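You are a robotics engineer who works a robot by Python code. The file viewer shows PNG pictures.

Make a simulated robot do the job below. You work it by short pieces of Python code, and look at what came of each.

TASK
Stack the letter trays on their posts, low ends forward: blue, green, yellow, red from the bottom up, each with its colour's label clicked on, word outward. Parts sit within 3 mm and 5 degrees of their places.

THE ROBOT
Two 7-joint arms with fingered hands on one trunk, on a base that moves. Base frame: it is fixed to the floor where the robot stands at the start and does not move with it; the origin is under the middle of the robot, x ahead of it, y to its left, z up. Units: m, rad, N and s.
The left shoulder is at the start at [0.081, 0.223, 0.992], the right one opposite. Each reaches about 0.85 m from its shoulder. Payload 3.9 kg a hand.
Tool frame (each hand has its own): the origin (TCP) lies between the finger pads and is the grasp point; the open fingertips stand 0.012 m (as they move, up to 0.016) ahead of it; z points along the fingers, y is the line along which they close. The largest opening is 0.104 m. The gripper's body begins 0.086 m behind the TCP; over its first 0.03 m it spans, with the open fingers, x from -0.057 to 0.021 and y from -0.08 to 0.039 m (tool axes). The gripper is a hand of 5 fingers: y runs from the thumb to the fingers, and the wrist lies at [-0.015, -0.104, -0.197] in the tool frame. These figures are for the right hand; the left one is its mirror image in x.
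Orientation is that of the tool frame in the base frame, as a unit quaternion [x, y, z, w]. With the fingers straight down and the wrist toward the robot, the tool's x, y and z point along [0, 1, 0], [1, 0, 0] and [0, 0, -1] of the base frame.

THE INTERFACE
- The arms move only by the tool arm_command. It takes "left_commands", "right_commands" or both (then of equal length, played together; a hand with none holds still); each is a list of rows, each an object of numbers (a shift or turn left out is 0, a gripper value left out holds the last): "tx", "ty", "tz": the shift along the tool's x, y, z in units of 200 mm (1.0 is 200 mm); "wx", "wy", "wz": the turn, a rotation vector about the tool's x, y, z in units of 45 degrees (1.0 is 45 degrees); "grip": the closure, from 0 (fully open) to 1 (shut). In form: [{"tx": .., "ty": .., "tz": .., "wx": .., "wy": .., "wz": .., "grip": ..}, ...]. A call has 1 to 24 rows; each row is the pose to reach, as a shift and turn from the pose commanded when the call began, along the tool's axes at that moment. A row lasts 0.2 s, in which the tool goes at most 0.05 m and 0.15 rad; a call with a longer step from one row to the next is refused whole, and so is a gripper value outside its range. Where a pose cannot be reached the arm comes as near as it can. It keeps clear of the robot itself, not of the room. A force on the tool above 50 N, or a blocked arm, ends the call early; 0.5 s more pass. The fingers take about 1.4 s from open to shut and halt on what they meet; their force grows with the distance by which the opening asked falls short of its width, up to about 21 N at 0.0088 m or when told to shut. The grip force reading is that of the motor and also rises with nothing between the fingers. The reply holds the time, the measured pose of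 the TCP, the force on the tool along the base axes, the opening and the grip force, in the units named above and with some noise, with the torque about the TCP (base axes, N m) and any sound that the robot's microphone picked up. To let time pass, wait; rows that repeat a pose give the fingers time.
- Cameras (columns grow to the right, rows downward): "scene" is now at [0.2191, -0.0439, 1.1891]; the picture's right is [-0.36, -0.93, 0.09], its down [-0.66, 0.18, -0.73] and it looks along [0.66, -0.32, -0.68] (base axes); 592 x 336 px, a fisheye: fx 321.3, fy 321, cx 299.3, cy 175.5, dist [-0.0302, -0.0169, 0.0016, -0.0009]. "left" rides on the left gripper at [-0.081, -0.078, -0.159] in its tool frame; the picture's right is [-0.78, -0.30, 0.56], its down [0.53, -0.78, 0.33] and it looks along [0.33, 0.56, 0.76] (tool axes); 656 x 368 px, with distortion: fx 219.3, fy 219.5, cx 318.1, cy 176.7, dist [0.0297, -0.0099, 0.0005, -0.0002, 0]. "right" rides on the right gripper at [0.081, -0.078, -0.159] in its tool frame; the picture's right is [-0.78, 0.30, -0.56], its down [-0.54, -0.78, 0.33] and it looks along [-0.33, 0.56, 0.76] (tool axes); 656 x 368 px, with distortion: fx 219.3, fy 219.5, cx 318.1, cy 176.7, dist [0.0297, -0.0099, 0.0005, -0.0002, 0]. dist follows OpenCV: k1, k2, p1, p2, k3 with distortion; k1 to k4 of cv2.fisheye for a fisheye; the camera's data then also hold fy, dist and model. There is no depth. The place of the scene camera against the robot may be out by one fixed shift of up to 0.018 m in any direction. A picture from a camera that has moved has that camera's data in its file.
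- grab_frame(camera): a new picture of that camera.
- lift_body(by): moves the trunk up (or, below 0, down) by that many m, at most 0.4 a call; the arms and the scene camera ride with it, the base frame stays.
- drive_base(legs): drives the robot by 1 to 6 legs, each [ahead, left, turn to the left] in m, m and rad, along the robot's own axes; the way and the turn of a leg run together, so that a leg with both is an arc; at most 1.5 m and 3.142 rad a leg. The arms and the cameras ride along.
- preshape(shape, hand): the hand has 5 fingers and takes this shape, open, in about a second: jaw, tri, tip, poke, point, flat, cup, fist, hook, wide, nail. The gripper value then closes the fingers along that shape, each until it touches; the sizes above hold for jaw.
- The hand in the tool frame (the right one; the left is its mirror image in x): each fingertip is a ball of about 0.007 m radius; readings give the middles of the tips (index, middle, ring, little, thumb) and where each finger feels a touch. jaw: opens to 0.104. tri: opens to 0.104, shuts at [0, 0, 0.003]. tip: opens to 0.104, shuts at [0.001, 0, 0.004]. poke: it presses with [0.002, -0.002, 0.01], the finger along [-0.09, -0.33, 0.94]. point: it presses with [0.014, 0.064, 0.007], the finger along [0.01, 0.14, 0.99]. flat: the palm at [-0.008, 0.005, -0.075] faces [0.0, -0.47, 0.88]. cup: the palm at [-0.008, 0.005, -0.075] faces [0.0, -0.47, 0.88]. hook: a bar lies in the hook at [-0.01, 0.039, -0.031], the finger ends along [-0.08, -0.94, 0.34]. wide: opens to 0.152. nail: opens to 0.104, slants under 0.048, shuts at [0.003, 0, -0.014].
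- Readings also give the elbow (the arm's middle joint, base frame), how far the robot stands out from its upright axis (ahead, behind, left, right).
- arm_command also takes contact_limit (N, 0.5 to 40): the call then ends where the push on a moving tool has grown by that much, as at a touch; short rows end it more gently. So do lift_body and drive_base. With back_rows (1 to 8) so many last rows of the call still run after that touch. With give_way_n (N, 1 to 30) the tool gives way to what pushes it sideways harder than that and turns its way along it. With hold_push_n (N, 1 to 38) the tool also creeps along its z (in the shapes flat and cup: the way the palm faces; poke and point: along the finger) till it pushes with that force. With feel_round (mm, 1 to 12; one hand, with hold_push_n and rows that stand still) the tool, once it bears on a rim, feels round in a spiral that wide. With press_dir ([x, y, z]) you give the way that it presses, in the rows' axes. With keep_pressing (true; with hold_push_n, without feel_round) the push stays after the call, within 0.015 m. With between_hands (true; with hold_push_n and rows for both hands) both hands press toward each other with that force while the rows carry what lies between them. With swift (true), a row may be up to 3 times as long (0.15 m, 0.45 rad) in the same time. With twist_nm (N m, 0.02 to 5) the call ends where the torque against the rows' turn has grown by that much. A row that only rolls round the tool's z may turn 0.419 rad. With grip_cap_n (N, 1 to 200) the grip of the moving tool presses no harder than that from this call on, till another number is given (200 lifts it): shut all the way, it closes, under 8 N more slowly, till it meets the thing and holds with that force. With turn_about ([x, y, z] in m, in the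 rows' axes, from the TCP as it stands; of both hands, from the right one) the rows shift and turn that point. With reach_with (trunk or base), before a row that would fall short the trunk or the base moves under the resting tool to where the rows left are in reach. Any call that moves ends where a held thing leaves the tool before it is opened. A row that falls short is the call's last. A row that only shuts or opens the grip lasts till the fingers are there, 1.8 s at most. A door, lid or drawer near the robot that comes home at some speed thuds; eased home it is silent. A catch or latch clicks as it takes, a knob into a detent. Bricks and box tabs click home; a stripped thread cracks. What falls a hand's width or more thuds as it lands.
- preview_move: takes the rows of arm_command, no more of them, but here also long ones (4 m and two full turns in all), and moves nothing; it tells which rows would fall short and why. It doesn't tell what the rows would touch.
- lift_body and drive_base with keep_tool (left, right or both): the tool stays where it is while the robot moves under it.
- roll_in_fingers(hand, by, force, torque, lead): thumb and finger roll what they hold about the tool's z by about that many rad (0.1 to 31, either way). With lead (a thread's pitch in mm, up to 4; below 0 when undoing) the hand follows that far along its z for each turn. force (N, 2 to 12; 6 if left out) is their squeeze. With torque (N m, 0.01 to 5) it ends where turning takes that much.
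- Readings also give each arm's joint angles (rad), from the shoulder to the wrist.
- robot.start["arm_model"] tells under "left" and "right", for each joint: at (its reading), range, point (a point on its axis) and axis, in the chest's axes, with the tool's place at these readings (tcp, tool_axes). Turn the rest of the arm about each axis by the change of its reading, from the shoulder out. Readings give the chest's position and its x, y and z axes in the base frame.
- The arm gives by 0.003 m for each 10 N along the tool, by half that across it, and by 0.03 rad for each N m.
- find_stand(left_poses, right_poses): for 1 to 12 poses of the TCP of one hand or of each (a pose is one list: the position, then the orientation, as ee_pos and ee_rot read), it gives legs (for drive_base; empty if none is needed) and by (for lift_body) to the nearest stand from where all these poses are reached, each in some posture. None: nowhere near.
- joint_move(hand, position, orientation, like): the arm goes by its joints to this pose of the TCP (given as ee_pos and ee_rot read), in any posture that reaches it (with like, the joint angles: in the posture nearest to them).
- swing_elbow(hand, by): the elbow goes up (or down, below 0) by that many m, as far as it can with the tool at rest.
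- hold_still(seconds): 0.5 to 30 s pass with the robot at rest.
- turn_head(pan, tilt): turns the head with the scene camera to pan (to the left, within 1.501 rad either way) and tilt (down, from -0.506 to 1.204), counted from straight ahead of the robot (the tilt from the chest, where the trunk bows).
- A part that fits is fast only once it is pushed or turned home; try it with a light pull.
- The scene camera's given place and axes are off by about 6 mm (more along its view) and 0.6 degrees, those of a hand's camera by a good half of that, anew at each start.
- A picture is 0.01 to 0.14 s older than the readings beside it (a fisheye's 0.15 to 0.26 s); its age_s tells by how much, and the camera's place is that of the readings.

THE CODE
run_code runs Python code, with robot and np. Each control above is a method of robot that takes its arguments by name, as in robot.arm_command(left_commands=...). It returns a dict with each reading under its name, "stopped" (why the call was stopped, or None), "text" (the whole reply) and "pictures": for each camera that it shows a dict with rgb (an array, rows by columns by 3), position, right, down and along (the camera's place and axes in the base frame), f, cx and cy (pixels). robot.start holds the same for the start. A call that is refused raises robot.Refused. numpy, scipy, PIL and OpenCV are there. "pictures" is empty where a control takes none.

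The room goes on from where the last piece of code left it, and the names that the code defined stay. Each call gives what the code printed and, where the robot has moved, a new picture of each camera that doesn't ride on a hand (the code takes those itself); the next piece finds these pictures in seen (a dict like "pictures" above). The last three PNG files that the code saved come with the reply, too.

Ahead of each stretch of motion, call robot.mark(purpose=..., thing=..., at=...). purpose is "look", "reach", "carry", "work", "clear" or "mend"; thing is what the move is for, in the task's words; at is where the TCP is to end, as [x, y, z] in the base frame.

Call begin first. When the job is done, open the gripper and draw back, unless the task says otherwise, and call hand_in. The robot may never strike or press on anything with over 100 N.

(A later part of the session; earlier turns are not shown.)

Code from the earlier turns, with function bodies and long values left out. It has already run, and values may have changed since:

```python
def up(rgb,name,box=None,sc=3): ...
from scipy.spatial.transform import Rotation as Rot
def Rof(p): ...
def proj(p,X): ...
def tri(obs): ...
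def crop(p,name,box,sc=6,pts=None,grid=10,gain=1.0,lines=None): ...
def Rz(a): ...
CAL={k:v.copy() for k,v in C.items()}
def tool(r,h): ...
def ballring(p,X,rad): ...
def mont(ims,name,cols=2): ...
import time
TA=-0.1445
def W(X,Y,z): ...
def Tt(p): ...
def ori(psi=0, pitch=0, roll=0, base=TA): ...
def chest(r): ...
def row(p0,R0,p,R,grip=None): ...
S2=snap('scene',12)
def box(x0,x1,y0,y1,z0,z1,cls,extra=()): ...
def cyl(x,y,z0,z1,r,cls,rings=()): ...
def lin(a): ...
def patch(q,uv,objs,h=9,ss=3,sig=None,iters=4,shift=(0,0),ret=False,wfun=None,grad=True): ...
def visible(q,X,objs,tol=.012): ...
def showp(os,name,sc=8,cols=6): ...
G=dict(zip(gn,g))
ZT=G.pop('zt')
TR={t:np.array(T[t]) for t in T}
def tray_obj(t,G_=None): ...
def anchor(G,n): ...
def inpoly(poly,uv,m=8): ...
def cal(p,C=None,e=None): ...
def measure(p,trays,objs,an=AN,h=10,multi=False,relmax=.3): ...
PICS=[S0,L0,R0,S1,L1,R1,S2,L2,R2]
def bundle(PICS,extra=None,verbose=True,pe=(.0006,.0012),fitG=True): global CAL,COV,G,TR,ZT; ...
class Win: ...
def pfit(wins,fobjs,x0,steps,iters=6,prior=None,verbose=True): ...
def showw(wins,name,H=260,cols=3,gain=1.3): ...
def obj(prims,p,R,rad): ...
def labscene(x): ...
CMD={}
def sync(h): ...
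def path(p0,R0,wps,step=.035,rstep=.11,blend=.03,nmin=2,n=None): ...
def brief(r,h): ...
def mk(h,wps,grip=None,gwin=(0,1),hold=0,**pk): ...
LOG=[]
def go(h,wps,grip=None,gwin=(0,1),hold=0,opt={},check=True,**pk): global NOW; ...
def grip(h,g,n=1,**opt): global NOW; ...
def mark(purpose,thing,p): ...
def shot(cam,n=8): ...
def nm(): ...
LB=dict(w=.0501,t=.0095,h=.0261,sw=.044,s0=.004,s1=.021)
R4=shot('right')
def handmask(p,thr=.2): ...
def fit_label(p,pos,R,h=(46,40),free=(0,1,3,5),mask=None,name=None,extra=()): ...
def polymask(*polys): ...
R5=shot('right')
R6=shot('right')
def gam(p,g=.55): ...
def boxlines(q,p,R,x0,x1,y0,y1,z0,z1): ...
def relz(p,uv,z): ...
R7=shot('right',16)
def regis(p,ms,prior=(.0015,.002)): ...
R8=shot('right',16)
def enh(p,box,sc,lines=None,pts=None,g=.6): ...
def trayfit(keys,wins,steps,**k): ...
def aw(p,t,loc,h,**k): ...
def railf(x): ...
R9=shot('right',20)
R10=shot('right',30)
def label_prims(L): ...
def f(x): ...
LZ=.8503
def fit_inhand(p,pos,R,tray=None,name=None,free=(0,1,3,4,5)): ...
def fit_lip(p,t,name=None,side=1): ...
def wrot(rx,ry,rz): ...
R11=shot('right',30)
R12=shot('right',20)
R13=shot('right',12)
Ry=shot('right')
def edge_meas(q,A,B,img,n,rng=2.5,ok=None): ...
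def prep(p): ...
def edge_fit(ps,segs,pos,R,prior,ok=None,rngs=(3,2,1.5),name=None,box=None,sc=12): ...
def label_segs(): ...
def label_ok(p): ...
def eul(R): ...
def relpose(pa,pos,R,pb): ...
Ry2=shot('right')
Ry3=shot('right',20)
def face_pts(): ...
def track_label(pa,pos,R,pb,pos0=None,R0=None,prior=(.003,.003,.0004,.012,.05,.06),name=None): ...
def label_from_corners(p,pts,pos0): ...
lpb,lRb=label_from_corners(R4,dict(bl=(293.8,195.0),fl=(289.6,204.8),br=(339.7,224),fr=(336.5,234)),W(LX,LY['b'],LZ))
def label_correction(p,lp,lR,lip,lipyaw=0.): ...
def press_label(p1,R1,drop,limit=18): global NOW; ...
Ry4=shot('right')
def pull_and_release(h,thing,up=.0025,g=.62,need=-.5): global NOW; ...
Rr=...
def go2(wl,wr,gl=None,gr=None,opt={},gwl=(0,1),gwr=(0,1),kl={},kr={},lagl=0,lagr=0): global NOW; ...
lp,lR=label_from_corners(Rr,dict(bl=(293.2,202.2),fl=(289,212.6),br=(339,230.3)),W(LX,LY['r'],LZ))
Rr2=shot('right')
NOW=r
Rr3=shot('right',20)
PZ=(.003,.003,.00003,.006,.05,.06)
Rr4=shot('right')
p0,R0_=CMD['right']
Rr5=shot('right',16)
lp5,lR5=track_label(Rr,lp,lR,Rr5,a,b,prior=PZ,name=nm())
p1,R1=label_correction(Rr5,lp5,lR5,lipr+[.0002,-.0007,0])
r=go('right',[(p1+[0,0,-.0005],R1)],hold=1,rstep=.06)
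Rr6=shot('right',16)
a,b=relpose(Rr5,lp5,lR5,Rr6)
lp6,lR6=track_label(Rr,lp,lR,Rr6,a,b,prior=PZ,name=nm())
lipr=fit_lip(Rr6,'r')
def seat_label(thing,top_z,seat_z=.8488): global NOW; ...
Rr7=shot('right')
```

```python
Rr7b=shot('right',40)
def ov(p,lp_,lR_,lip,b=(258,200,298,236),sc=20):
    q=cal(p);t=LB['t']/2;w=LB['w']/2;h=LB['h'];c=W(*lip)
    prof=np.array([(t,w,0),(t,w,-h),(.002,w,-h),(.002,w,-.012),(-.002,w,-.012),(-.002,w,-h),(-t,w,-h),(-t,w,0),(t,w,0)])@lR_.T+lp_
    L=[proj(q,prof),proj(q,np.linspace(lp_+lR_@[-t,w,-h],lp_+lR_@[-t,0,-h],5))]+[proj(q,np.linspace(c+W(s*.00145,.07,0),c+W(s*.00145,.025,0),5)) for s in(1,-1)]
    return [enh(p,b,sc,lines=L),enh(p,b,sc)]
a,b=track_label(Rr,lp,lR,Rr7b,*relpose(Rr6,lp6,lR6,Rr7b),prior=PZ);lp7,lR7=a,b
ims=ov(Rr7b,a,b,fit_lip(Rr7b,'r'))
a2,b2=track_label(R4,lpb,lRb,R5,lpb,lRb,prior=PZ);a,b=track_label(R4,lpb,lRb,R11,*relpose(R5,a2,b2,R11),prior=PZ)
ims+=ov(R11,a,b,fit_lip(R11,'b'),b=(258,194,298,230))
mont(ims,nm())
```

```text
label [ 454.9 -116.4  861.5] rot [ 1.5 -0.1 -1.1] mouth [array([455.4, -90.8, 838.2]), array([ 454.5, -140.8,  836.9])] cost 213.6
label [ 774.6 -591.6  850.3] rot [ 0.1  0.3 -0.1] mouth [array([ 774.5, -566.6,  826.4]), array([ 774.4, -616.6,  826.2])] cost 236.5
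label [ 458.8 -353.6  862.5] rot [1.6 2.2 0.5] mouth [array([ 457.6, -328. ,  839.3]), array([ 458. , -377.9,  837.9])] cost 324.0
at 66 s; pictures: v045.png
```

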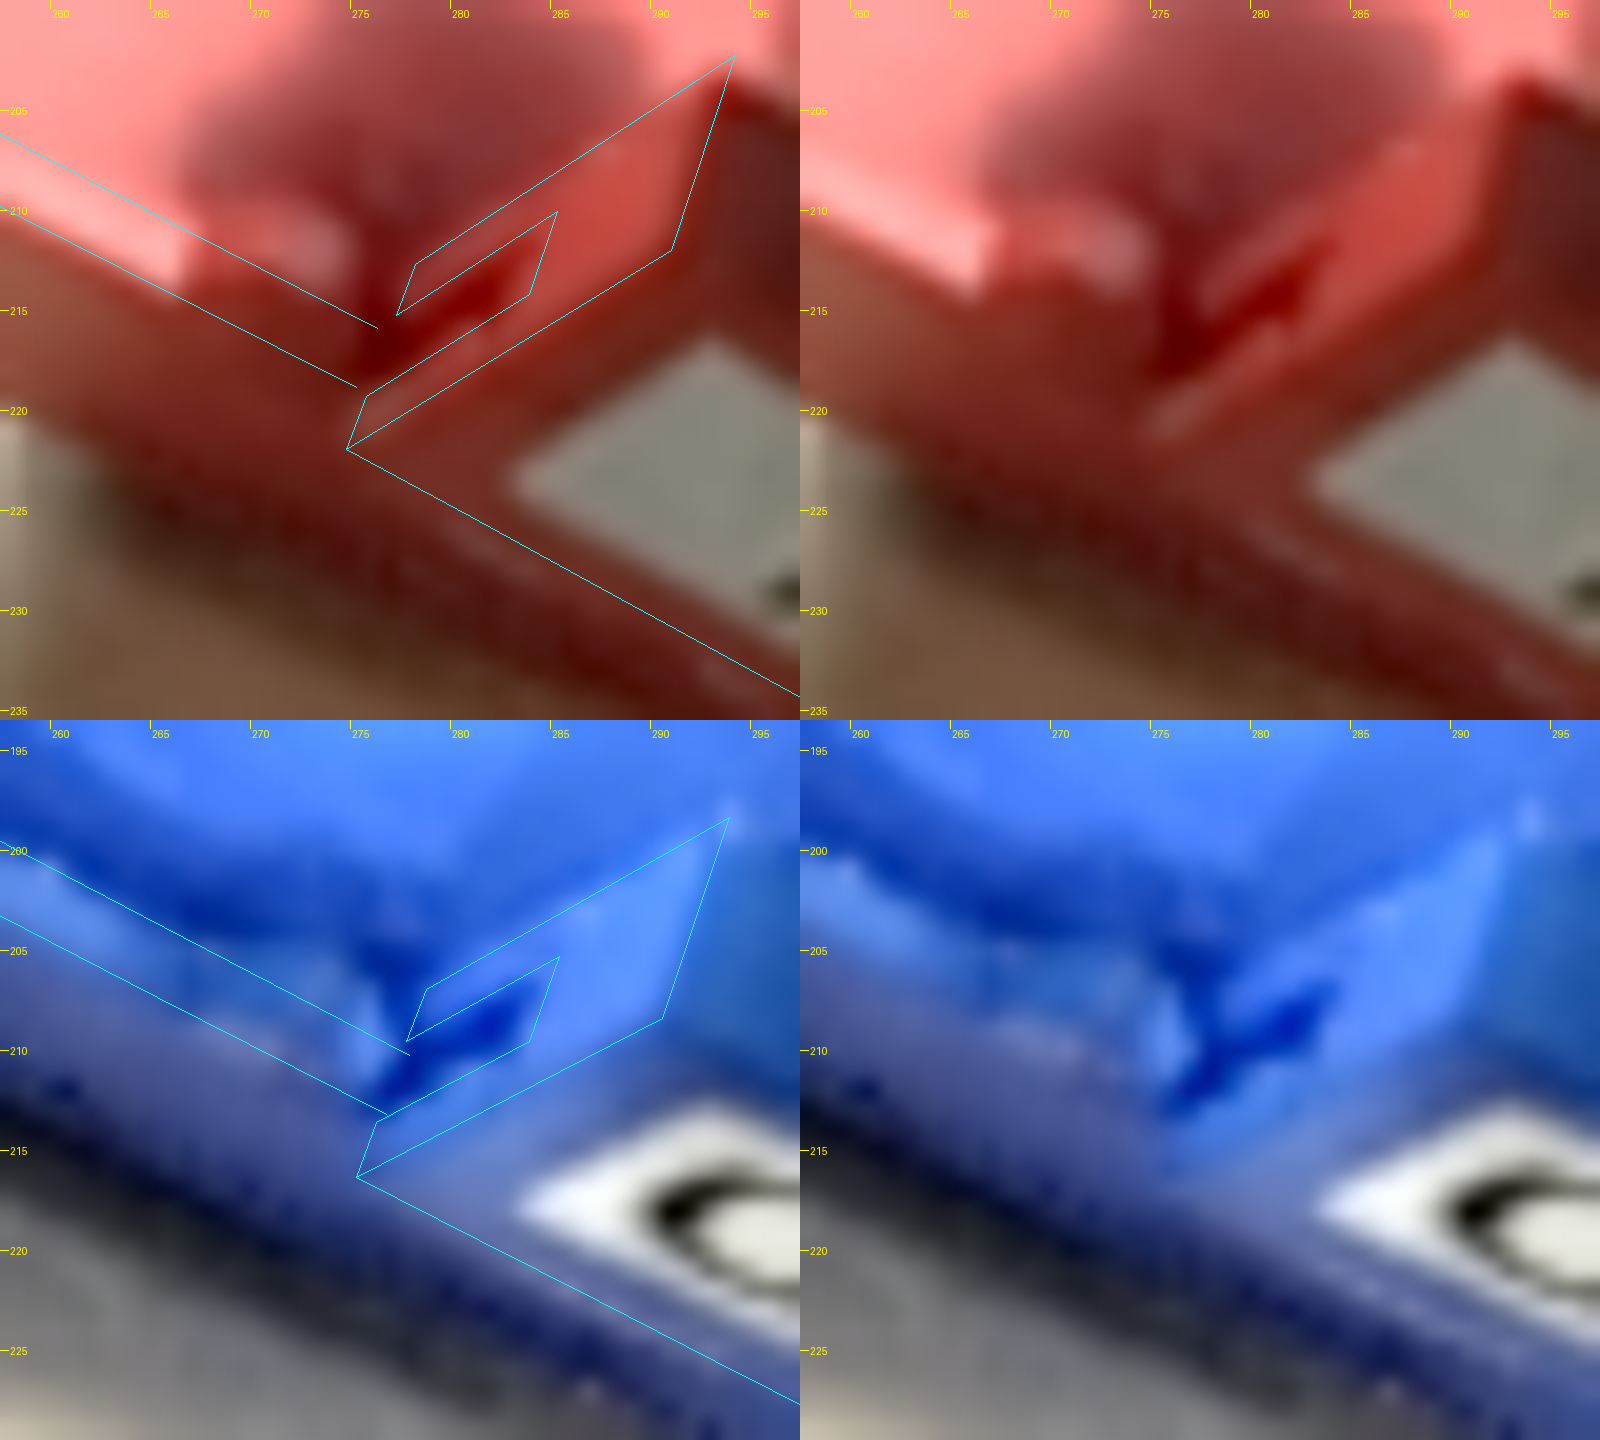

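```python
p0,R0_=CMD['right'];mark('work','red label',p0-[0,0,.012])
zs=np.arange(.002,.0201,.002)
r=robot.arm_command(right_commands=[row(p0,R0_,p0-[0,0,z],R0_) for z in zs],contact_limit=16);NOW=r;LOG.append(r);brief(r,'right')
if r['stopped']: sync('right')
else: CMD['right']=(p0-[0,0,zs[-1]],R0_)
Rr8=shot('right',20);a,b=track_label(Rr,lp,lR,Rr8,*relpose(Rr7b,lp7,lR7,Rr8),prior=PZ);l_=fit_lip(Rr8,'r');print(l_);mont(ov(Rr8,a,b,l_),nm())
```

```text
right t 67.4 T [ 461.4 -115.4  852. ] rot [ 0.3 -9.2 -2.6] F [0.8 0.1 0.1] M [ 0.01 -0.03  0.05] w 0.0052 gf 20.9 elb [ 0.42 -0.42  1.04] stop stopped in row 7 (right hand): the force on the tool changed by as much as was asked; the commanded pose now lies on the row's line, as far along as the tool got
   > right_touch: [[0.0086, 0.0051, 0.0035], [-0.0088, 0.0059, 0.0038], -, -, [0.0004, -0.0046, 0.0023]]
   > right joints allow a turn about the tool's z of: [0.524, -3.316]
   > stopped in row 7 (right hand): the force on the tool changed by as much as was asked; the commanded pose now lies on the row's line, as far along as the tool got
label [ 456.2 -116.7  859.6] rot [ 1.8 -0.9 -0.1] mouth [array([456.6, -90.9, 836.4]), array([ 456.6, -140.9,  834.8])] cost 232.9
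[ 0.4547 -0.1154  0.838 ]
at 67 s; pictures: scene, v046.png
```

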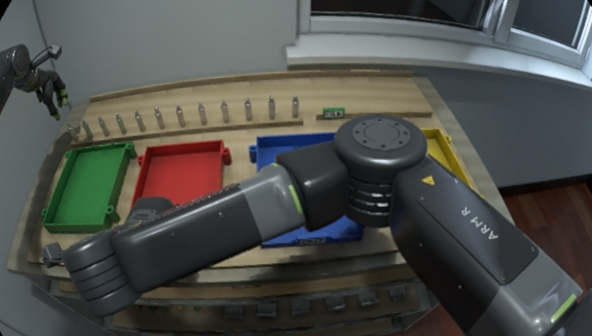

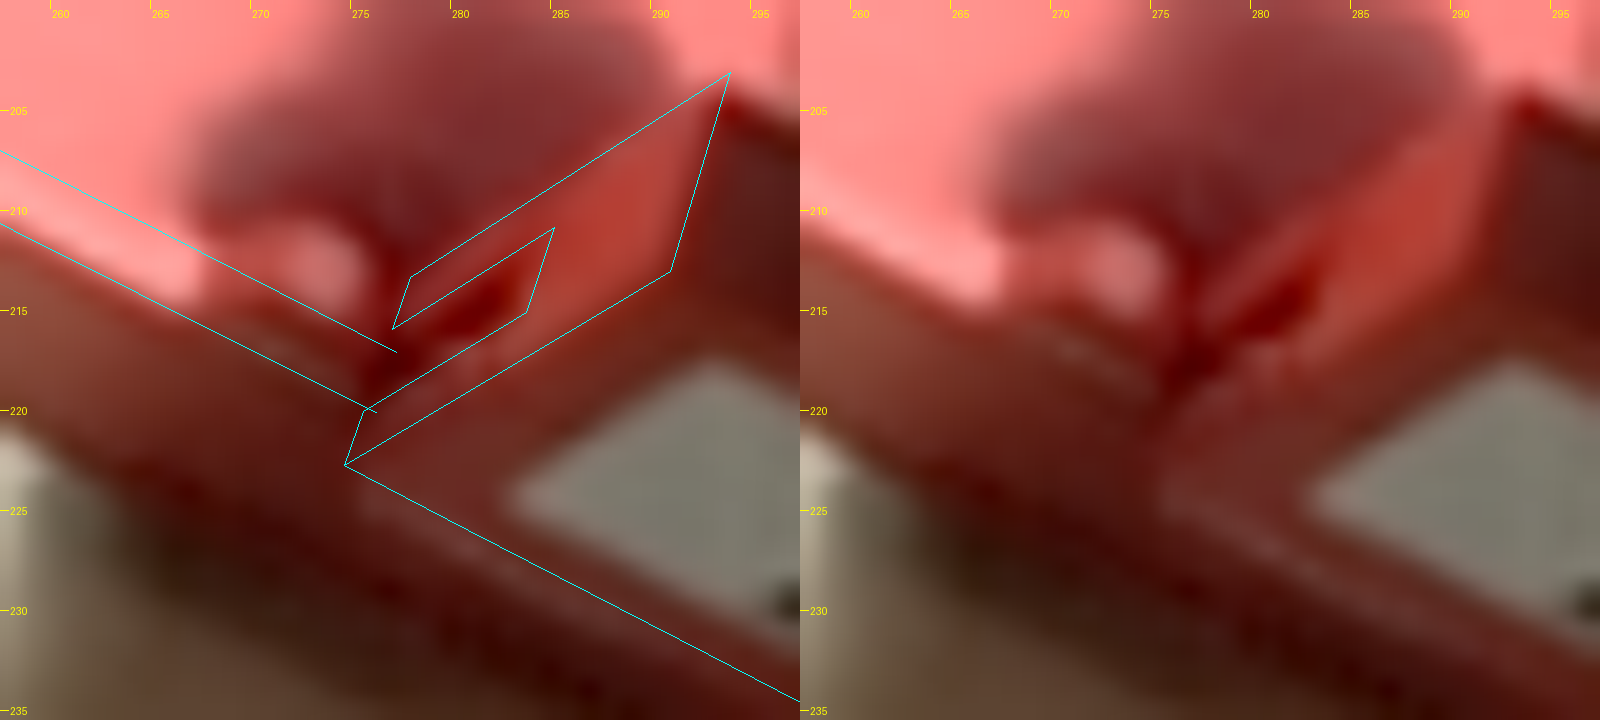

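```python
lp8,lR8=a,b
p0,R0_=CMD['right'];mark('work','red label',p0-[0,0,.011])
zs=np.arange(.002,.0181,.002)
r=robot.arm_command(right_commands=[row(p0,R0_,p0+W(-.0005,0,-z),R0_) for z in zs],contact_limit=26);NOW=r;LOG.append(r);brief(r,'right')
if r['stopped']: sync('right')
else: CMD['right']=(p0+W(-.0005,0,-zs[-1]),R0_)
Rr9=shot('right',20);a,b=track_label(Rr,lp,lR,Rr9,*relpose(Rr8,lp8,lR8,Rr9),prior=PZ);l_=fit_lip(Rr9,'r');print(l_);mont(ov(Rr9,a,b,l_),nm())
```

```text
right t 69.7 T [ 462.  -115.7  842.5] rot [ 0.3 -9.3 -2.6] F [ 0.3 -0.3 15.2] M [ 0.01 -0.02  0.06] w 0.0042 gf 21.1 elb [ 0.42 -0.42  1.02] stop None
   > right_touch: [[0.0096, 0.007, 0.0038], [-0.0083, 0.0055, 0.0038], -, -, [-0.0008, -0.0033, 0.0034]]
   > right joints allow a turn about the tool's z of: [0.524, -3.316]
   > heard: snap
label [ 456.5 -117.3  848.9] rot [ 1.6 -1.7  1.4] mouth [array([456.5, -91.7, 825.7]), array([ 457.8, -141.6,  824.3])] cost 230.4
[ 0.4567 -0.1161  0.838 ]
at 70 s; pictures: scene, v047.png
```

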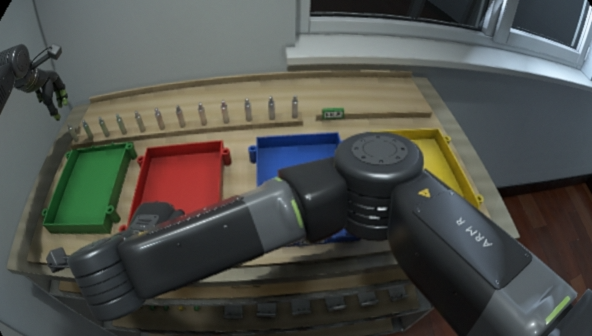

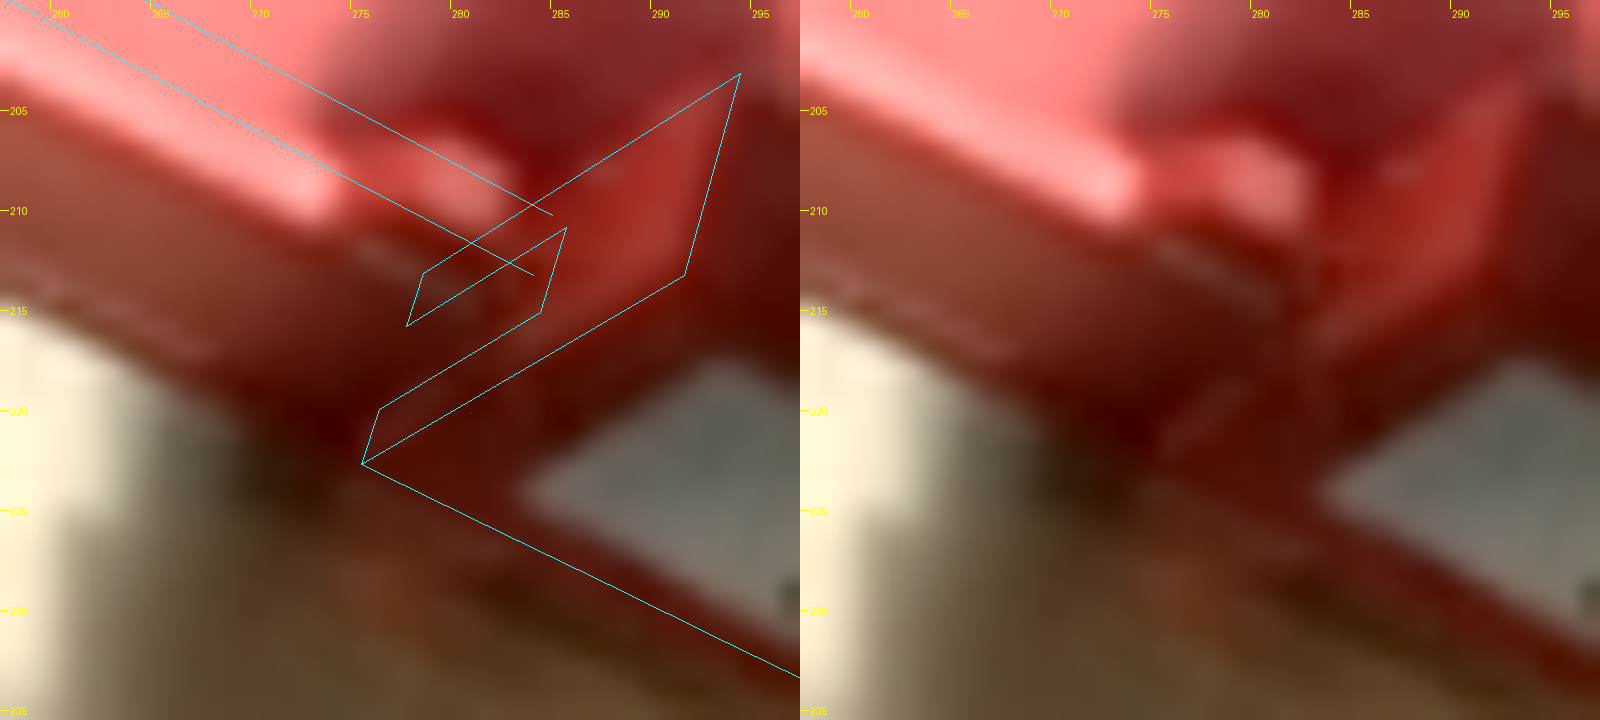

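```python
if pull_and_release('right','red label',up=.001,g=.6):
    sync('right');p0=CMD['right'][0];pg=W(.774,-.355,.935)
    mark('reach','post',pg-[0,0,.06])
    r=go('right',[(p0+[0,0,.045],ori(-2,8)),(p0+W(.04,-.04,.08),ori(0,4)),(pg+W(-.03,.02,.015),ori(13)),(pg,ori(15))],blend=.02,step=.04)
    R20=shot('right',12);S20=shot('scene',12);L20=shot('left',12);up(R20['rgb'],nm(),sc=2.5)
```

```text
right t 70.7 T [ 460.7 -115.5  845.2] rot [-0.1 -9.  -2.6] F [ 0.8  0.1 -1.3] M [-0.01  0.07  0.06] w 0.0043 gf 21.2 elb [ 0.42 -0.42  1.02] stop None
   > left_mean force: [-0.09, 0.17, 0.04]
   > right_mean force: [-0.04, 0.4, -1.06]
   > right_touch: [[0.0093, 0.0049, 0.004], [-0.0085, 0.0059, 0.0039], -, -, [0.0003, -0.0035, 0.0033]]
   > right joints allow a turn about the tool's z of: [0.524, -3.316]
right t 72.8 T [ 461.2 -114.6  844.9] rot [-0.1 -9.  -2.6] F [ 0.6  0.7 -0.1] M [0.03 0.03 0.01] w 0.0415 gf 0.0 elb [ 0.42 -0.42  1.02] stop None
   > right joints allow a turn about the tool's z of: [0.524, -3.316]
right t 75.9 T [ 773.8 -356.5  932.5] rot [ 0.1 -0.1 15.2] F [ 0.4 -0.1  0. ] M [0.04 0.02 0.02] w 0.0415 gf 0.0 elb [ 0.44 -0.59  1.09] stop None
   > right joints allow a turn about the tool's z of: [1.222, -0.873]
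at 76 s; pictures: scene, v048.png
```

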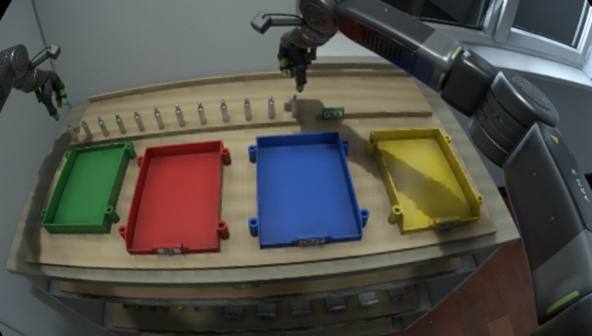

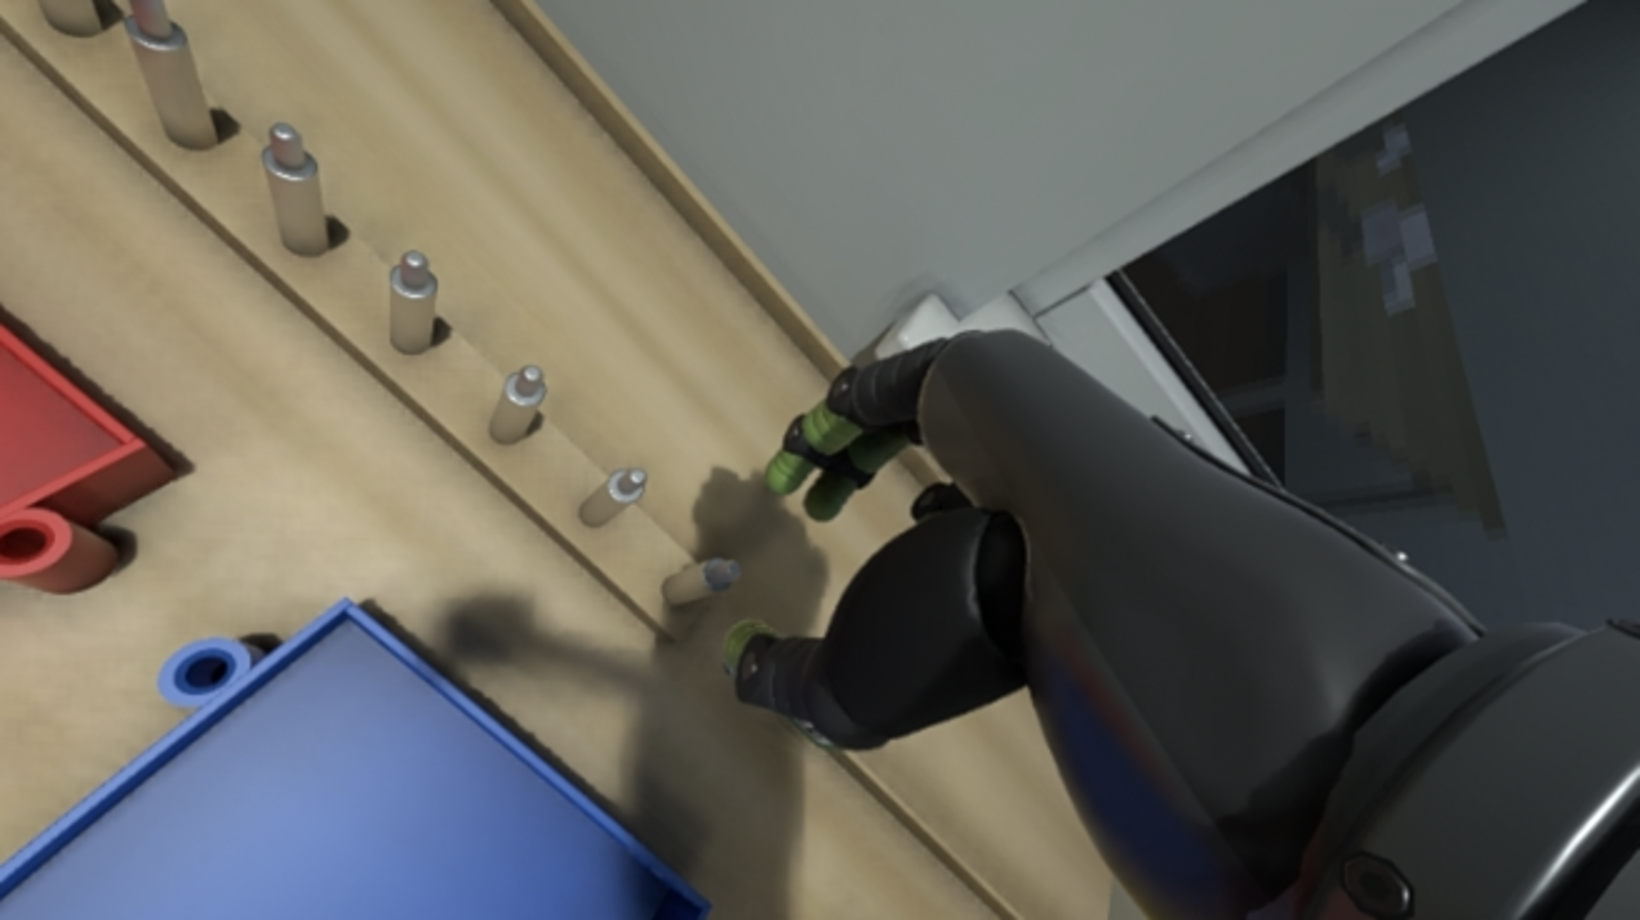

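```python
allR=[R4,R5,R6,R7,R8,R9,R10,R11,R12,R13,Ry,Ry2,Ry3,Ry4,Rr,Rr2,Rr3,Rr4,Rr5,Rr6,Rr7,Rr8,Rr9,R20]
def camintool(p):
    pt,Rt=tool(p['now'],p['cam']);return Rt.T@(p['position']-pt),Rt.T@Rof(p)
A=[camintool(p) for p in allR];cR_=Rot.from_matrix([a[1] for a in A]).mean().as_matrix();cp_=np.mean([a[0] for a in A],0)
print(cp_,np.std([a[0] for a in A],0),cR_,np.degrees(np.std([Rot.from_matrix(cR_.T@a[1]).as_rotvec() for a in A],0)))
Mx=np.diag([-1,1,1.]);CAMT={'right':(cp_,cR_),'left':(Mx@cp_,Mx@cR_@Mx)};print(camintool(L20),CAMT['left'])
def toolcam(h,C=None):
    c=(C or CAL)[h];p,R=CAMT[h];q=dict(R20 if h=='right' else L20);q['position']=p+R@c[:3];R2=R@Rot.from_rotvec(c[3:]).as_matrix();q['right'],q['down'],q['along']=R2.T;return q
# label middle at the contact depth, in camera coordinates, against the touch
TC=[]
for ref,lp0,lR0,p in((R4,lpb,lRb,R5),(Ry,W(.7753,-.6634,LZ),Rz(TA),Ry2),(Rr,lp,lR,Rr2)):
    a,b=track_label(ref,lp0,lR0,p,lp0,lR0,prior=PZ);q=cal(p);t=p['now']['right_touch']
    if isinstance(t,str): t=eval(t.replace(' -,',' None,').replace('-, ','None, '))
    TC.append((Rof(q).T@(a-[0,0,.005]-q['position']),((t[0][1]+t[1][1])/2+t[4][1])/2))
FT=[('right',np.array(p['now']['right_fingertips'][i]),np.array(uv)) for p,i,uv in((R4,0,(311.6,193.2)),(R4,1,(326.6,202)),(Ry,0,(312.4,192.2)),(Ry,1,(327.8,201.4)))]
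mont([enh(L20,(285,160,345,220),12,lines=[ballring(toolcam('left'),np.array(X),.007) for X in L20['now']['left_fingertips'][:2]]),enh(R20,(295,165,355,225),12,lines=[ballring(toolcam('right'),np.array(X),.007) for X in R20['now']['right_fingertips'][:2]])],nm())
for t in 'byr': TR[t+'2']=TR[t].copy()
objs=[tray_obj(t) for t in('g','r2','b2','y2')]
for p,ts,h in((S20,('g','r2','b2','y2'),10),(R20,('r2','b2'),22),(L20,('g',),16)):
    p['m']=measure(p,ts,objs,multi=True,h=h,relmax=.4);print([(m[0],m[1],m[4].round(1),round(m[5],2)) for m in p['m']])
```

```text
[ 0.081  -0.0783 -0.1587] [0.0007 0.0008 0.0008] [[-0.7759 -0.5351 -0.3342]
 [ 0.2961 -0.7767  0.556 ]
 [-0.5571  0.3324  0.761 ]] [0.0863 0.0789 0.0881]
(array([-0.0815, -0.0784, -0.1588]), array([[-0.7763,  0.5357,  0.3323],
       [-0.2964, -0.7754,  0.5576],
       [ 0.5564,  0.3343,  0.7607]])) (array([-0.081 , -0.0783, -0.1587]), array([[-0.7759,  0.5351,  0.3342],
       [-0.2961, -0.7767,  0.556 ],
       [ 0.5571,  0.3324,  0.761 ]]))
label [ 774.6 -591.6  850.3] rot [ 0.1  0.3 -0.1] mouth [array([ 774.5, -566.6,  826.4]), array([ 774.4, -616.6,  826.2])] cost 236.5
label [ 774.  -665.   850.3] rot [-0.8 -0.2  0.3] mouth [array([ 774. , -640.3,  826. ]), array([ 774.2, -690.3,  826.6])] cost 293.7
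label [ 773.4 -518.5  850.3] rot [ 0.7 -0.7  1. ] mouth [array([ 773.2, -493.2,  826.6]), array([ 774.1, -543.2,  826. ])] cost 185.2
[('g', 'BL', array([-0. , -0.3]), np.float64(0.17)), ('g', 'BR', array([ 0. , -0.1]), np.float64(0.34)), ('g', 'FL', array([-0.2, -0.2]), np.float64(0.3)), ('g', 'blt', array([-0. , -0.2]), np.float64(0.12)), ('g', 'flb', array([-0.2, -0.1]), np.float64(0.25)), ('g', 'frb', array([-0.3, -0.1]), np.float64(0.19)), ('r2', 'BL', array([0.1, 0.4]), np.float64(0.14)), ('r2', 'BR', array([0.1, 0.3]), np.float64(0.11)), ('r2', 'FL', array([0.3, 0.7]), np.float64(0.16)), ('r2', 'FR', array([0.4, 0.4]), np.float64(0.14)), ('r2', 'blt', array([-0.1,  0.2]), np.float64(0.15)), ('r2', 'brt', array([0.1, 0.3]), np.float64(0.16)), ('r2', 'flb', array([0.6, 0.6]), np.float64(0.09)), ('r2', 'frb', array([0.7, 0.4]), np.float64(0.09)), ('b2', 'BL', array([-0.3, -0.4]), np.float64(0.12)), ('b2', 'BR', array([-0.3,  0. ]), np.float64(0.23)), ('b2', 'FL', array([-1.1, -0.4]), np.float64(0.16)), ('b2', 'FR', array([-1.2,  0.4]), np.float64(0.13)), ('b2', 'blt', array([-0.6, -0.4]), np.float64(0.14)), ('b2', 'brt', array([ 1.2, -0.8]), np.float64(0.21)), ('b2', 'flb', array([-1.3, -0.3]), np.float64(0.08)), ('b2', 'frb', array([-1.3,  0.3]), np.float64(0.1)), ('y2', 'BL', array([ 0.1, -0. ]), np.float64(0.3)), ('y2', 'BR', array([ 0. , -0.6]), np.float64(0.23)), ('y2', 'FL', array([1.3, 0.2]), np.float64(0.2)), ('y2', 'FR', array([ 0.7, -0.5]), np.float64(0.17)), ('y2', 'blt', array([0.2, 0.2]), np.float64(0.22)), ('y2', 'brt', array([ 0.2, -0.3]), np.float64(0.17)), ('y2', 'flb', array([1.2, 0.2]), np.float64(0.1)), ('y2', 'frb', array([ 0.6, -0.4]), np.float64(0.2))]
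[('r2', 'BR', array([2.9, 2.6]), np.float64(0.3)), ('b2', 'BL', array([ 2.6, -0.6]), np.float64(0.36)), ('b2', 'brt', array([0.7, 1.2]), np.float64(0.15))]
[('g', 'FR', array([-1. , -0.8]), np.float64(0.18)), ('g', 'flb', array([-3.2,  0.1]), np.float64(0.13)), ('g', 'frb', array([-2.1, -1.9]), np.float64(0.13))]
at 76 s; pictures: v049.png
```

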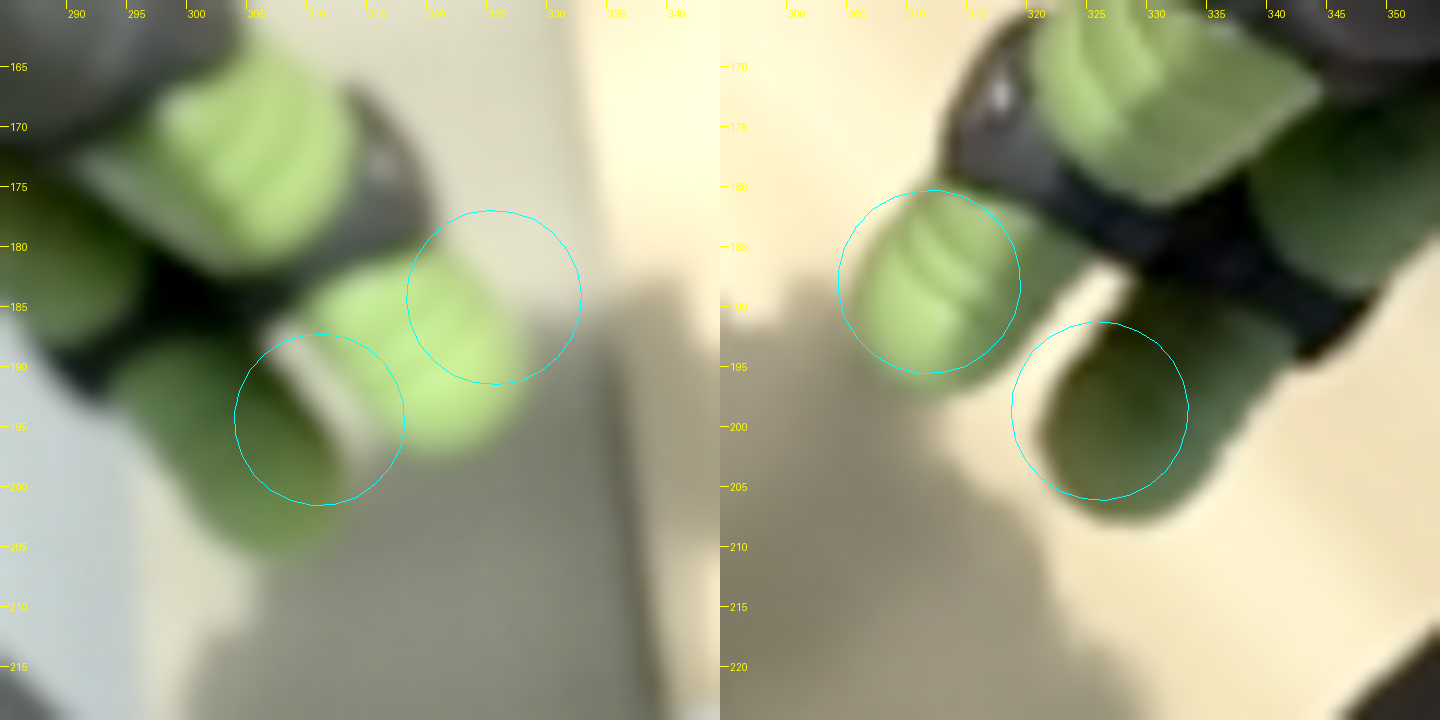

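```python
FT+=[('left',np.array(L20['now']['left_fingertips'][0]),np.array((320.8,190.2))),('left',np.array(L20['now']['left_fingertips'][1]),np.array((306.5,199))),
     ('right',np.array(R20['now']['right_fingertips'][0]),np.array((313,190.3))),('right',np.array(R20['now']['right_fingertips'][1]),np.array((328.5,200.8)))]
src=open('lib2.py').read().replace("r+=[C[c][:3]/.0025,C[c][3:]/.005]","r+=[C[c][:3]/[.003,.003,.006],C[c][3:]/.005]").replace("C['scene'][:3]/.005","C['scene'][:3]/[.005,.005,.01]")
exec(src);open('lib2.py','w').write(src)
def extra(C,G_,zt,T_):
    r=[];q={h:toolcam(h,C) for h in('left','right')}
    for h,X,uv in FT: r+=list((proj(q[h],X)[0]-uv)/(1.6 if h=='right' else 1.2))
    for v,y in TC: r.append(((q['right']['position']+Rof(q['right'])@v)[1]-y)/.0008)
    return np.array(r)
S20['m']=[m for m in S20['m'] if (m[0],m[1])!=('b2','brt')]
PICS+=[S20,R20,L20];t0=time.time();bundle(PICS,extra);print(extra(CAL,G,ZT,TR).round(1),time.time()-t0)
```

```text
rms 0.6366645108047976
{'left': array([-0.5, -0.9,  4.4,  2.7,  0.9, -2.5]), 'right': array([ 1.1, -1. , 14.5,  1. ,  3.2, -2.8]), 'scene': array([  3.7,   0.8,  -4.5,  -4.4,  10.5,   5.2,  -0.3,  -3.2, -13.3])}
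sd [0.7 0.6 1.  1.3 1.3 1.1 0.6 0.5 0.9 1.  1.1 1.  2.8 3.  2.9 1.  1.  0.9 2.3 2.7 3.6]
{'sx': 84.94, 'sy': 91.9, 'hs': 33.06, 'wy': 84.8, 'xf': -117.83, 'xb': 117.8, 'hw': 33.8, 'hf': 15.9, 't': 2.9, 'tf': 3.0, 'ro': 9.0, 'ri': 4.5, 'xs': -98.5, 'ny': 29.0, 'nw': 6.0, 'nh': 2.0} ZT 0.8143 [0.1 0.1 0.2 0.1 0.1 0.1 0.2 1. ]
b [ 0.5797 -0.3568] 0.01 [0.5 0.6 1. ]
b2 [ 0.5791 -0.3556] -0.42 [0.6 0.6 1.5]
g [0.6225 0.1065] 179.96 [0.7 0.6 1.2]
r [ 0.5796 -0.1171] 0.0 [0.6 0.6 1. ]
r2 [ 0.5781 -0.118 ] 0.1 [0.6 0.6 1.7]
y [ 0.5797 -0.5964] 0.02 [0.6 0.6 1.1]
y2 [ 0.5788 -0.5978] 0.5 [0.8 0.8 2. ]
[[ 0.   0.1  0.4 -0.3 -0.3 -0.3]
 [-0.2  0.2  0.2  0.4  0.3  1.2]
 [ 0.8  0.4 -0.2 -0.3  1.5  0. ]
 [-0.1  0.1 -0.4  0.3  0.3 -0.5]
 [-0.1  0.5  0.1 -1.1 -0.3 -0.6]
 [ 0.7 -0.4 -0.5  0.6  0.3  0.2]
 [ 0.1 -0.2  0.2  0.7  0.2  0.4]
 [-0.6 -0.   0.4  0.9 -1.   0.3]
 [ 0.2  0.   0.3  0.5  0.4 -1.4]
 [-0.5  0.8  0.6 -0.7  0.   0.6]
 [-0.7 -0.8  0.1 -0.5 -1.2  0.7]
 [ 0.1 -0.  -0.1 -0.8  0.   0.5]
 [-0.3  0.2 -0.2  0.3 -0.8 -0.2]
 [ 0.4 -0.3 -0.6 -0.3  0.7 -1. ]]
[-0.2 -0.2  0.7 -0.7  0.2  0.1 -0.3 -0.7  1.  -1.2  0.4  0.1 -0.3 -0.1 -0.7  0.3  0.4  0.2 -0.6] 8.967175722122192
at 76 s; pictures: none, as the robot has not moved
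```

```python
PG=dict(rb=.007,lb=.05,rp=.0038,lp=.012)
def post_prims(P):
    # origin: middle of the upper shoulder
    return [cyl(0,0,-P['lb'],0,P['rb'],0),cyl(0,0,0,P['lp']-.0012,P['rp'],1),cyl(0,0,0,P['lp'],P['rp']-.001,4),cyl(0,0,-P['lb']-P['lp'],-P['lb'],P['rp'],2)]
q=cal(R20);print(Tt(q['position']))
for nme,o in dict(top10=[(R20,(212,149.3)),(Rr3,(443,96))],top8=[(R20,(113.3,52.3)),(Rr3,(403.5,52))],top12=[(R20,(293,227)),(Rr3,(475,132)),(S2,(292,94))],top9=[(R20,(165.6,103.5)),(Rr3,(424.5,75))]).items():
    X,e=tri([(cal(p),uv) for p,uv in o]);print(nme,Tt(X),e)
def rowscene(x,ks):
    P=dict(rb=x[0],lb=x[1],rp=x[2],lp=x[3]);pr=post_prims(P)
    return [obj(pr,W(x[4],x[5]+(12-k)*x[6],x[7]),np.eye(3),.07) for k in ks]+[obj([box(-.015,.015,-.016,.58,0,x[7]-x[1]-ZT,0)],W(x[4],x[5],ZT),Rz(TA),.6)]
x0=np.array([.007,.048,.0038,.012,.7785,-.356,.0515,.875])
ks=list(range(1,13));o=rowscene(x0,ks)
def postlines(q,ob,P):
    L=[];t=np.linspace(0,2*np.pi,25)
    for z,r in((0,P['rb']),(-P['lb'],P['rb']),(P['lp'],P['rp']-.001),(-P['lb']-P['lp'],P['rp']-.001)): L.append(proj(q,np.stack([r*np.cos(t),r*np.sin(t),0*t+z],1)@ob['R'].T+ob['p']))
    return L
mont([crop(R20,None,(90,30,310,260),4,lines=sum([postlines(q,b,dict(PG,lb=.048)) for b in o[6:12]],[])),crop(L20,None,(330,130,656,260),4,lines=sum([postlines(cal(L20),b,dict(PG,lb=.048)) for b in o[:5]],[]))],nm(),1)
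```

```text
[ 0.6859 -0.301   1.0811]
top10 [ 0.7777 -0.2559  0.8867] [array([0. , 0.9]), array([ 0. , -0.5])]
top8 [ 0.7793 -0.1515  0.8854] [array([0.2, 1.2]), array([ 0.1, -0.6])]
top12 [ 0.7787 -0.3586  0.8871] [array([-0.3,  0.3]), array([ 0.2, -0.8]), array([0.4, 0.4])]
top9 [ 0.7785 -0.2041  0.8864] [array([0.1, 0.9]), array([ 0.1, -0.5])]
at 76 s; pictures: v050.png
```

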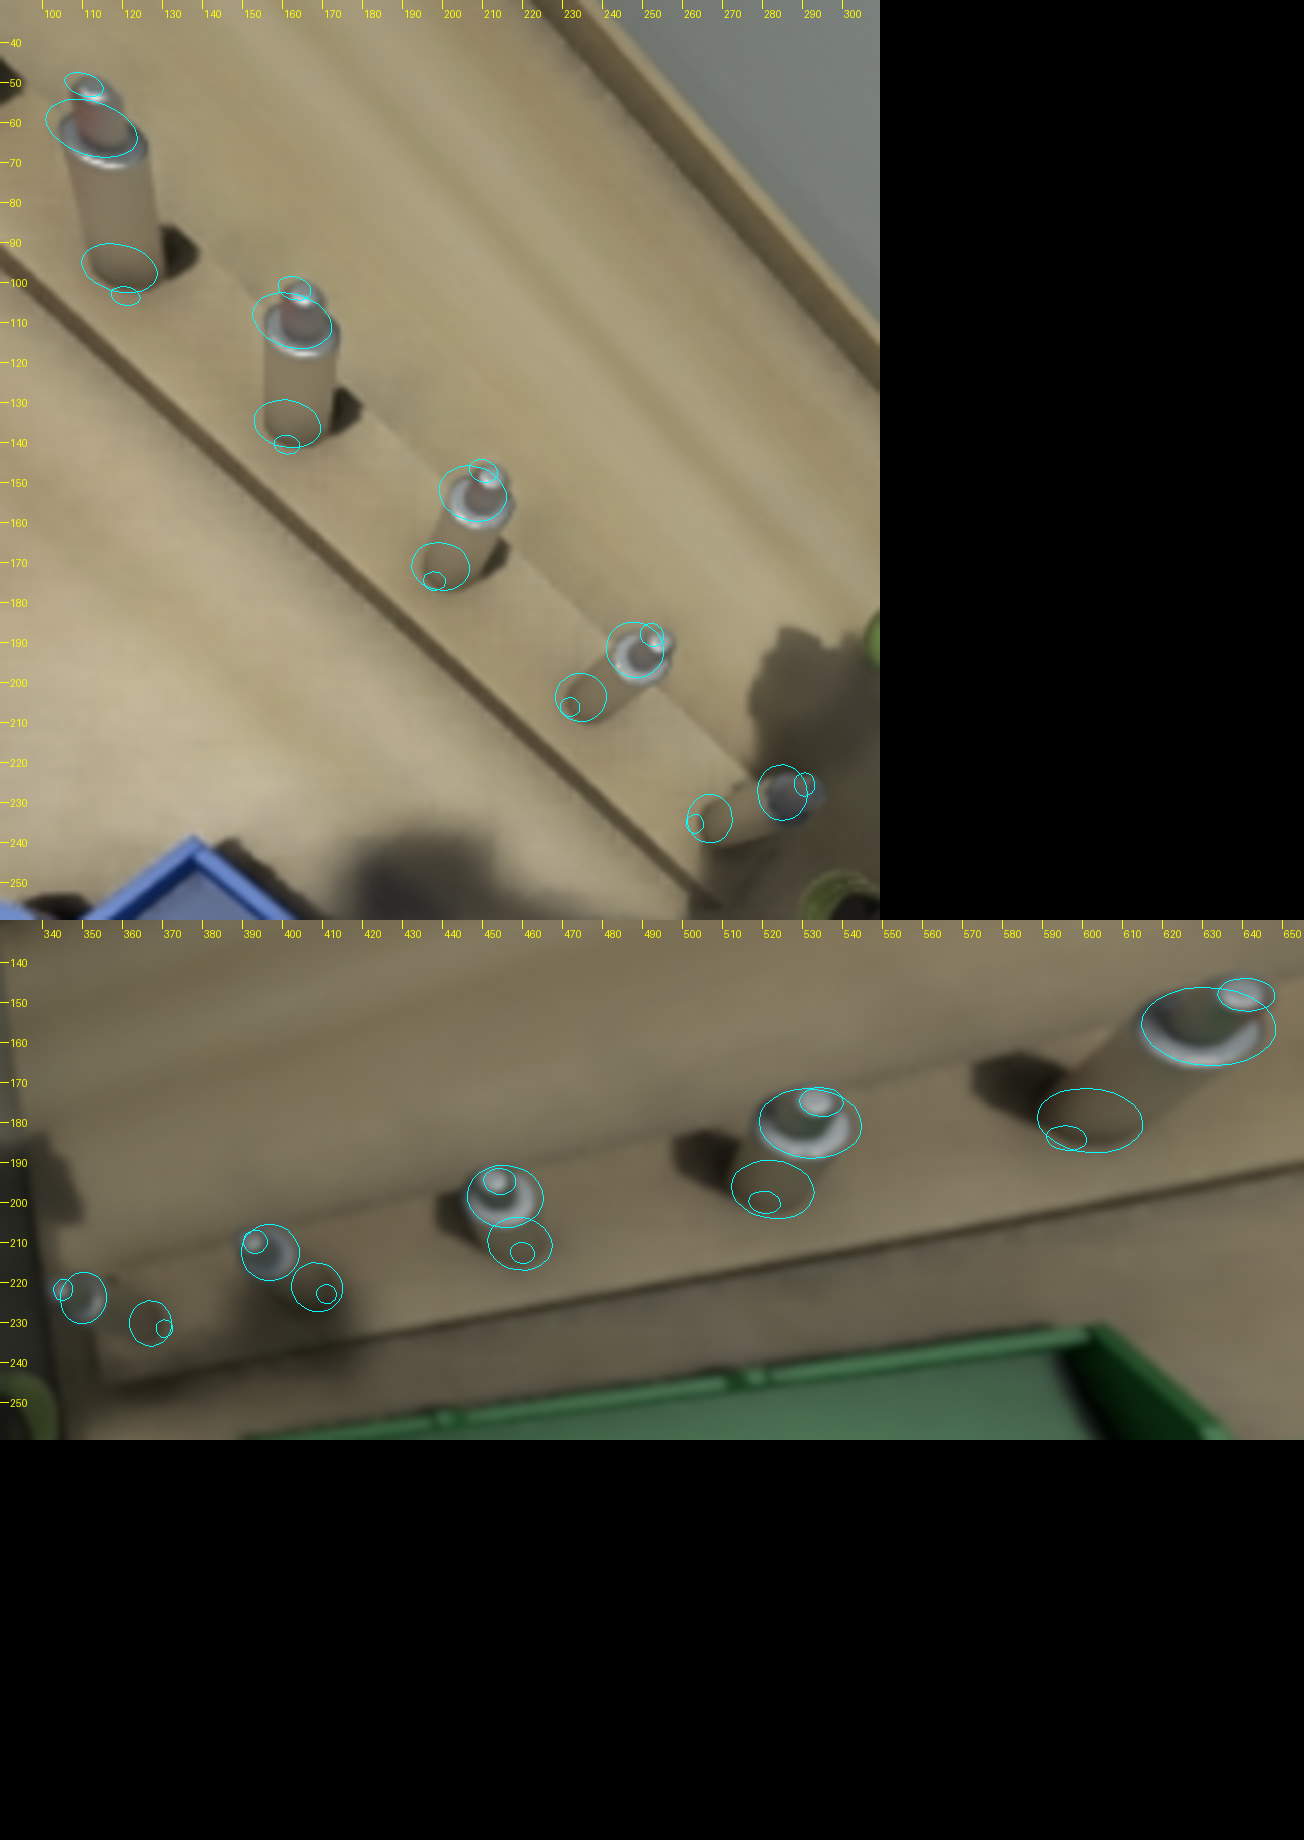

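```python
pp=[(R20,8,(26,36)),(R20,9,(20,30)),(R20,10,(20,24)),(R20,11,(22,22)),(L20,3,(20,20)),(L20,4,(26,24)),(Rr3,7,(18,18)),(Rr3,8,(18,18)),(R6,11,(20,22)),(R6,12,(20,20))]
grp={id(R20):0,id(L20):1,id(Rr3):2,id(R6):3}
def f(x):
    P=dict(rb=x[0],lb=x[1],rp=x[2],lp=x[3]);pr=post_prims(P)[:3];out=[]
    for p,k,h in pp:
        j=grp[id(p)];out.append([obj(pr,W(x[5+2*j],x[6+2*j]+(12-k)*.05145,x[4]),np.eye(3),.07)])
    return tuple(out)
x0=np.array([.0068,.048,.0038,.012,.875,.7785,-.358,.7785,-.355,.7785,-.358,.7785,-.358]);o=f(x0)
wins=[Win(p,proj(cal(p),o[i][0]['p']-[0,0,.018])[0],h,ss=3 if max(h)<25 else 2).near(o[i],lambda I:I>0,4) for i,(p,k,h) in enumerate(pp)]
t0=time.time();x,sd=pfit(wins,f,x0,[.0003,.001,.0003,.0007,.0007]+[.0004]*8,iters=5);print(x*1000,sd*1000,time.time()-t0);showw(wins,nm(),H=240,cols=4)
```

```text
it 4 rms [np.float64(0.0509), np.float64(0.0543), np.float64(0.0483), np.float64(0.0258), np.float64(0.0331), np.float64(0.0374), np.float64(0.0342), np.float64(0.0372), np.float64(0.03), np.float64(0.0354)]
[   6.7639   45.7818    3.6245   14.497   873.8795  778.5968 -358.4274  778.906  -354.4913  777.3686 -356.1756  775.9288 -358.1195] [0.0817 0.8257 0.0911 0.4272 0.2829 0.1486 0.1075 0.1352 0.1236 0.9099 0.271  0.7487 0.1939] 23.232099771499634
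at 76 s; pictures: none, as the robot has not moved
```

```python
PG=dict(rb=.0066,lb=.047,rp=.0037,lp=.0135);PZS=.874
def postpos(k): return W(.7788,-.3582+(12-k)*.0517,PZS)
pp12=postpos(12);Rg=ori(15);pg=pp12-Rg[:,1]*.0015;pg[2]=PZS-.0105
mark('reach','post',pg)
# the arm stood 2.5 mm under its aim: start from where it is
sync('right')
r=go('right',[(pg,Rg)],grip=.68,step=.02)
R21=shot('right',12);q=cal(R21);print(r['right_fingertips'])
enh(R21,(250,170,360,270),10,lines=postlines(q,obj([],pp12,np.eye(3),1),PG)+[ballring(toolcam('right'),np.array(X),.007) for X in np.array(r['right_fingertips'])[[0,1,4]]]).save(nm())
```

```text
right t 77.3 T [ 776.9 -358.8  864.8] rot [ 0.1 -0.2 15.1] F [ 0.4  0.3 -0.4] M [-0.02  0.02  0.01] w 0.0323 gf 0.1 elb [ 0.43 -0.58  1.07] stop None
   > right joints allow a turn about the tool's z of: [1.222, -0.698]
[[0.009, 0.0232, 0.0037], [-0.0095, 0.0242, 0.0044], [-0.0246, -0.0065, -0.0555], [-0.0358, -0.0075, -0.0618], [0.0002, -0.0246, 0.0029]]
at 77 s; pictures: scene, v052.png
```

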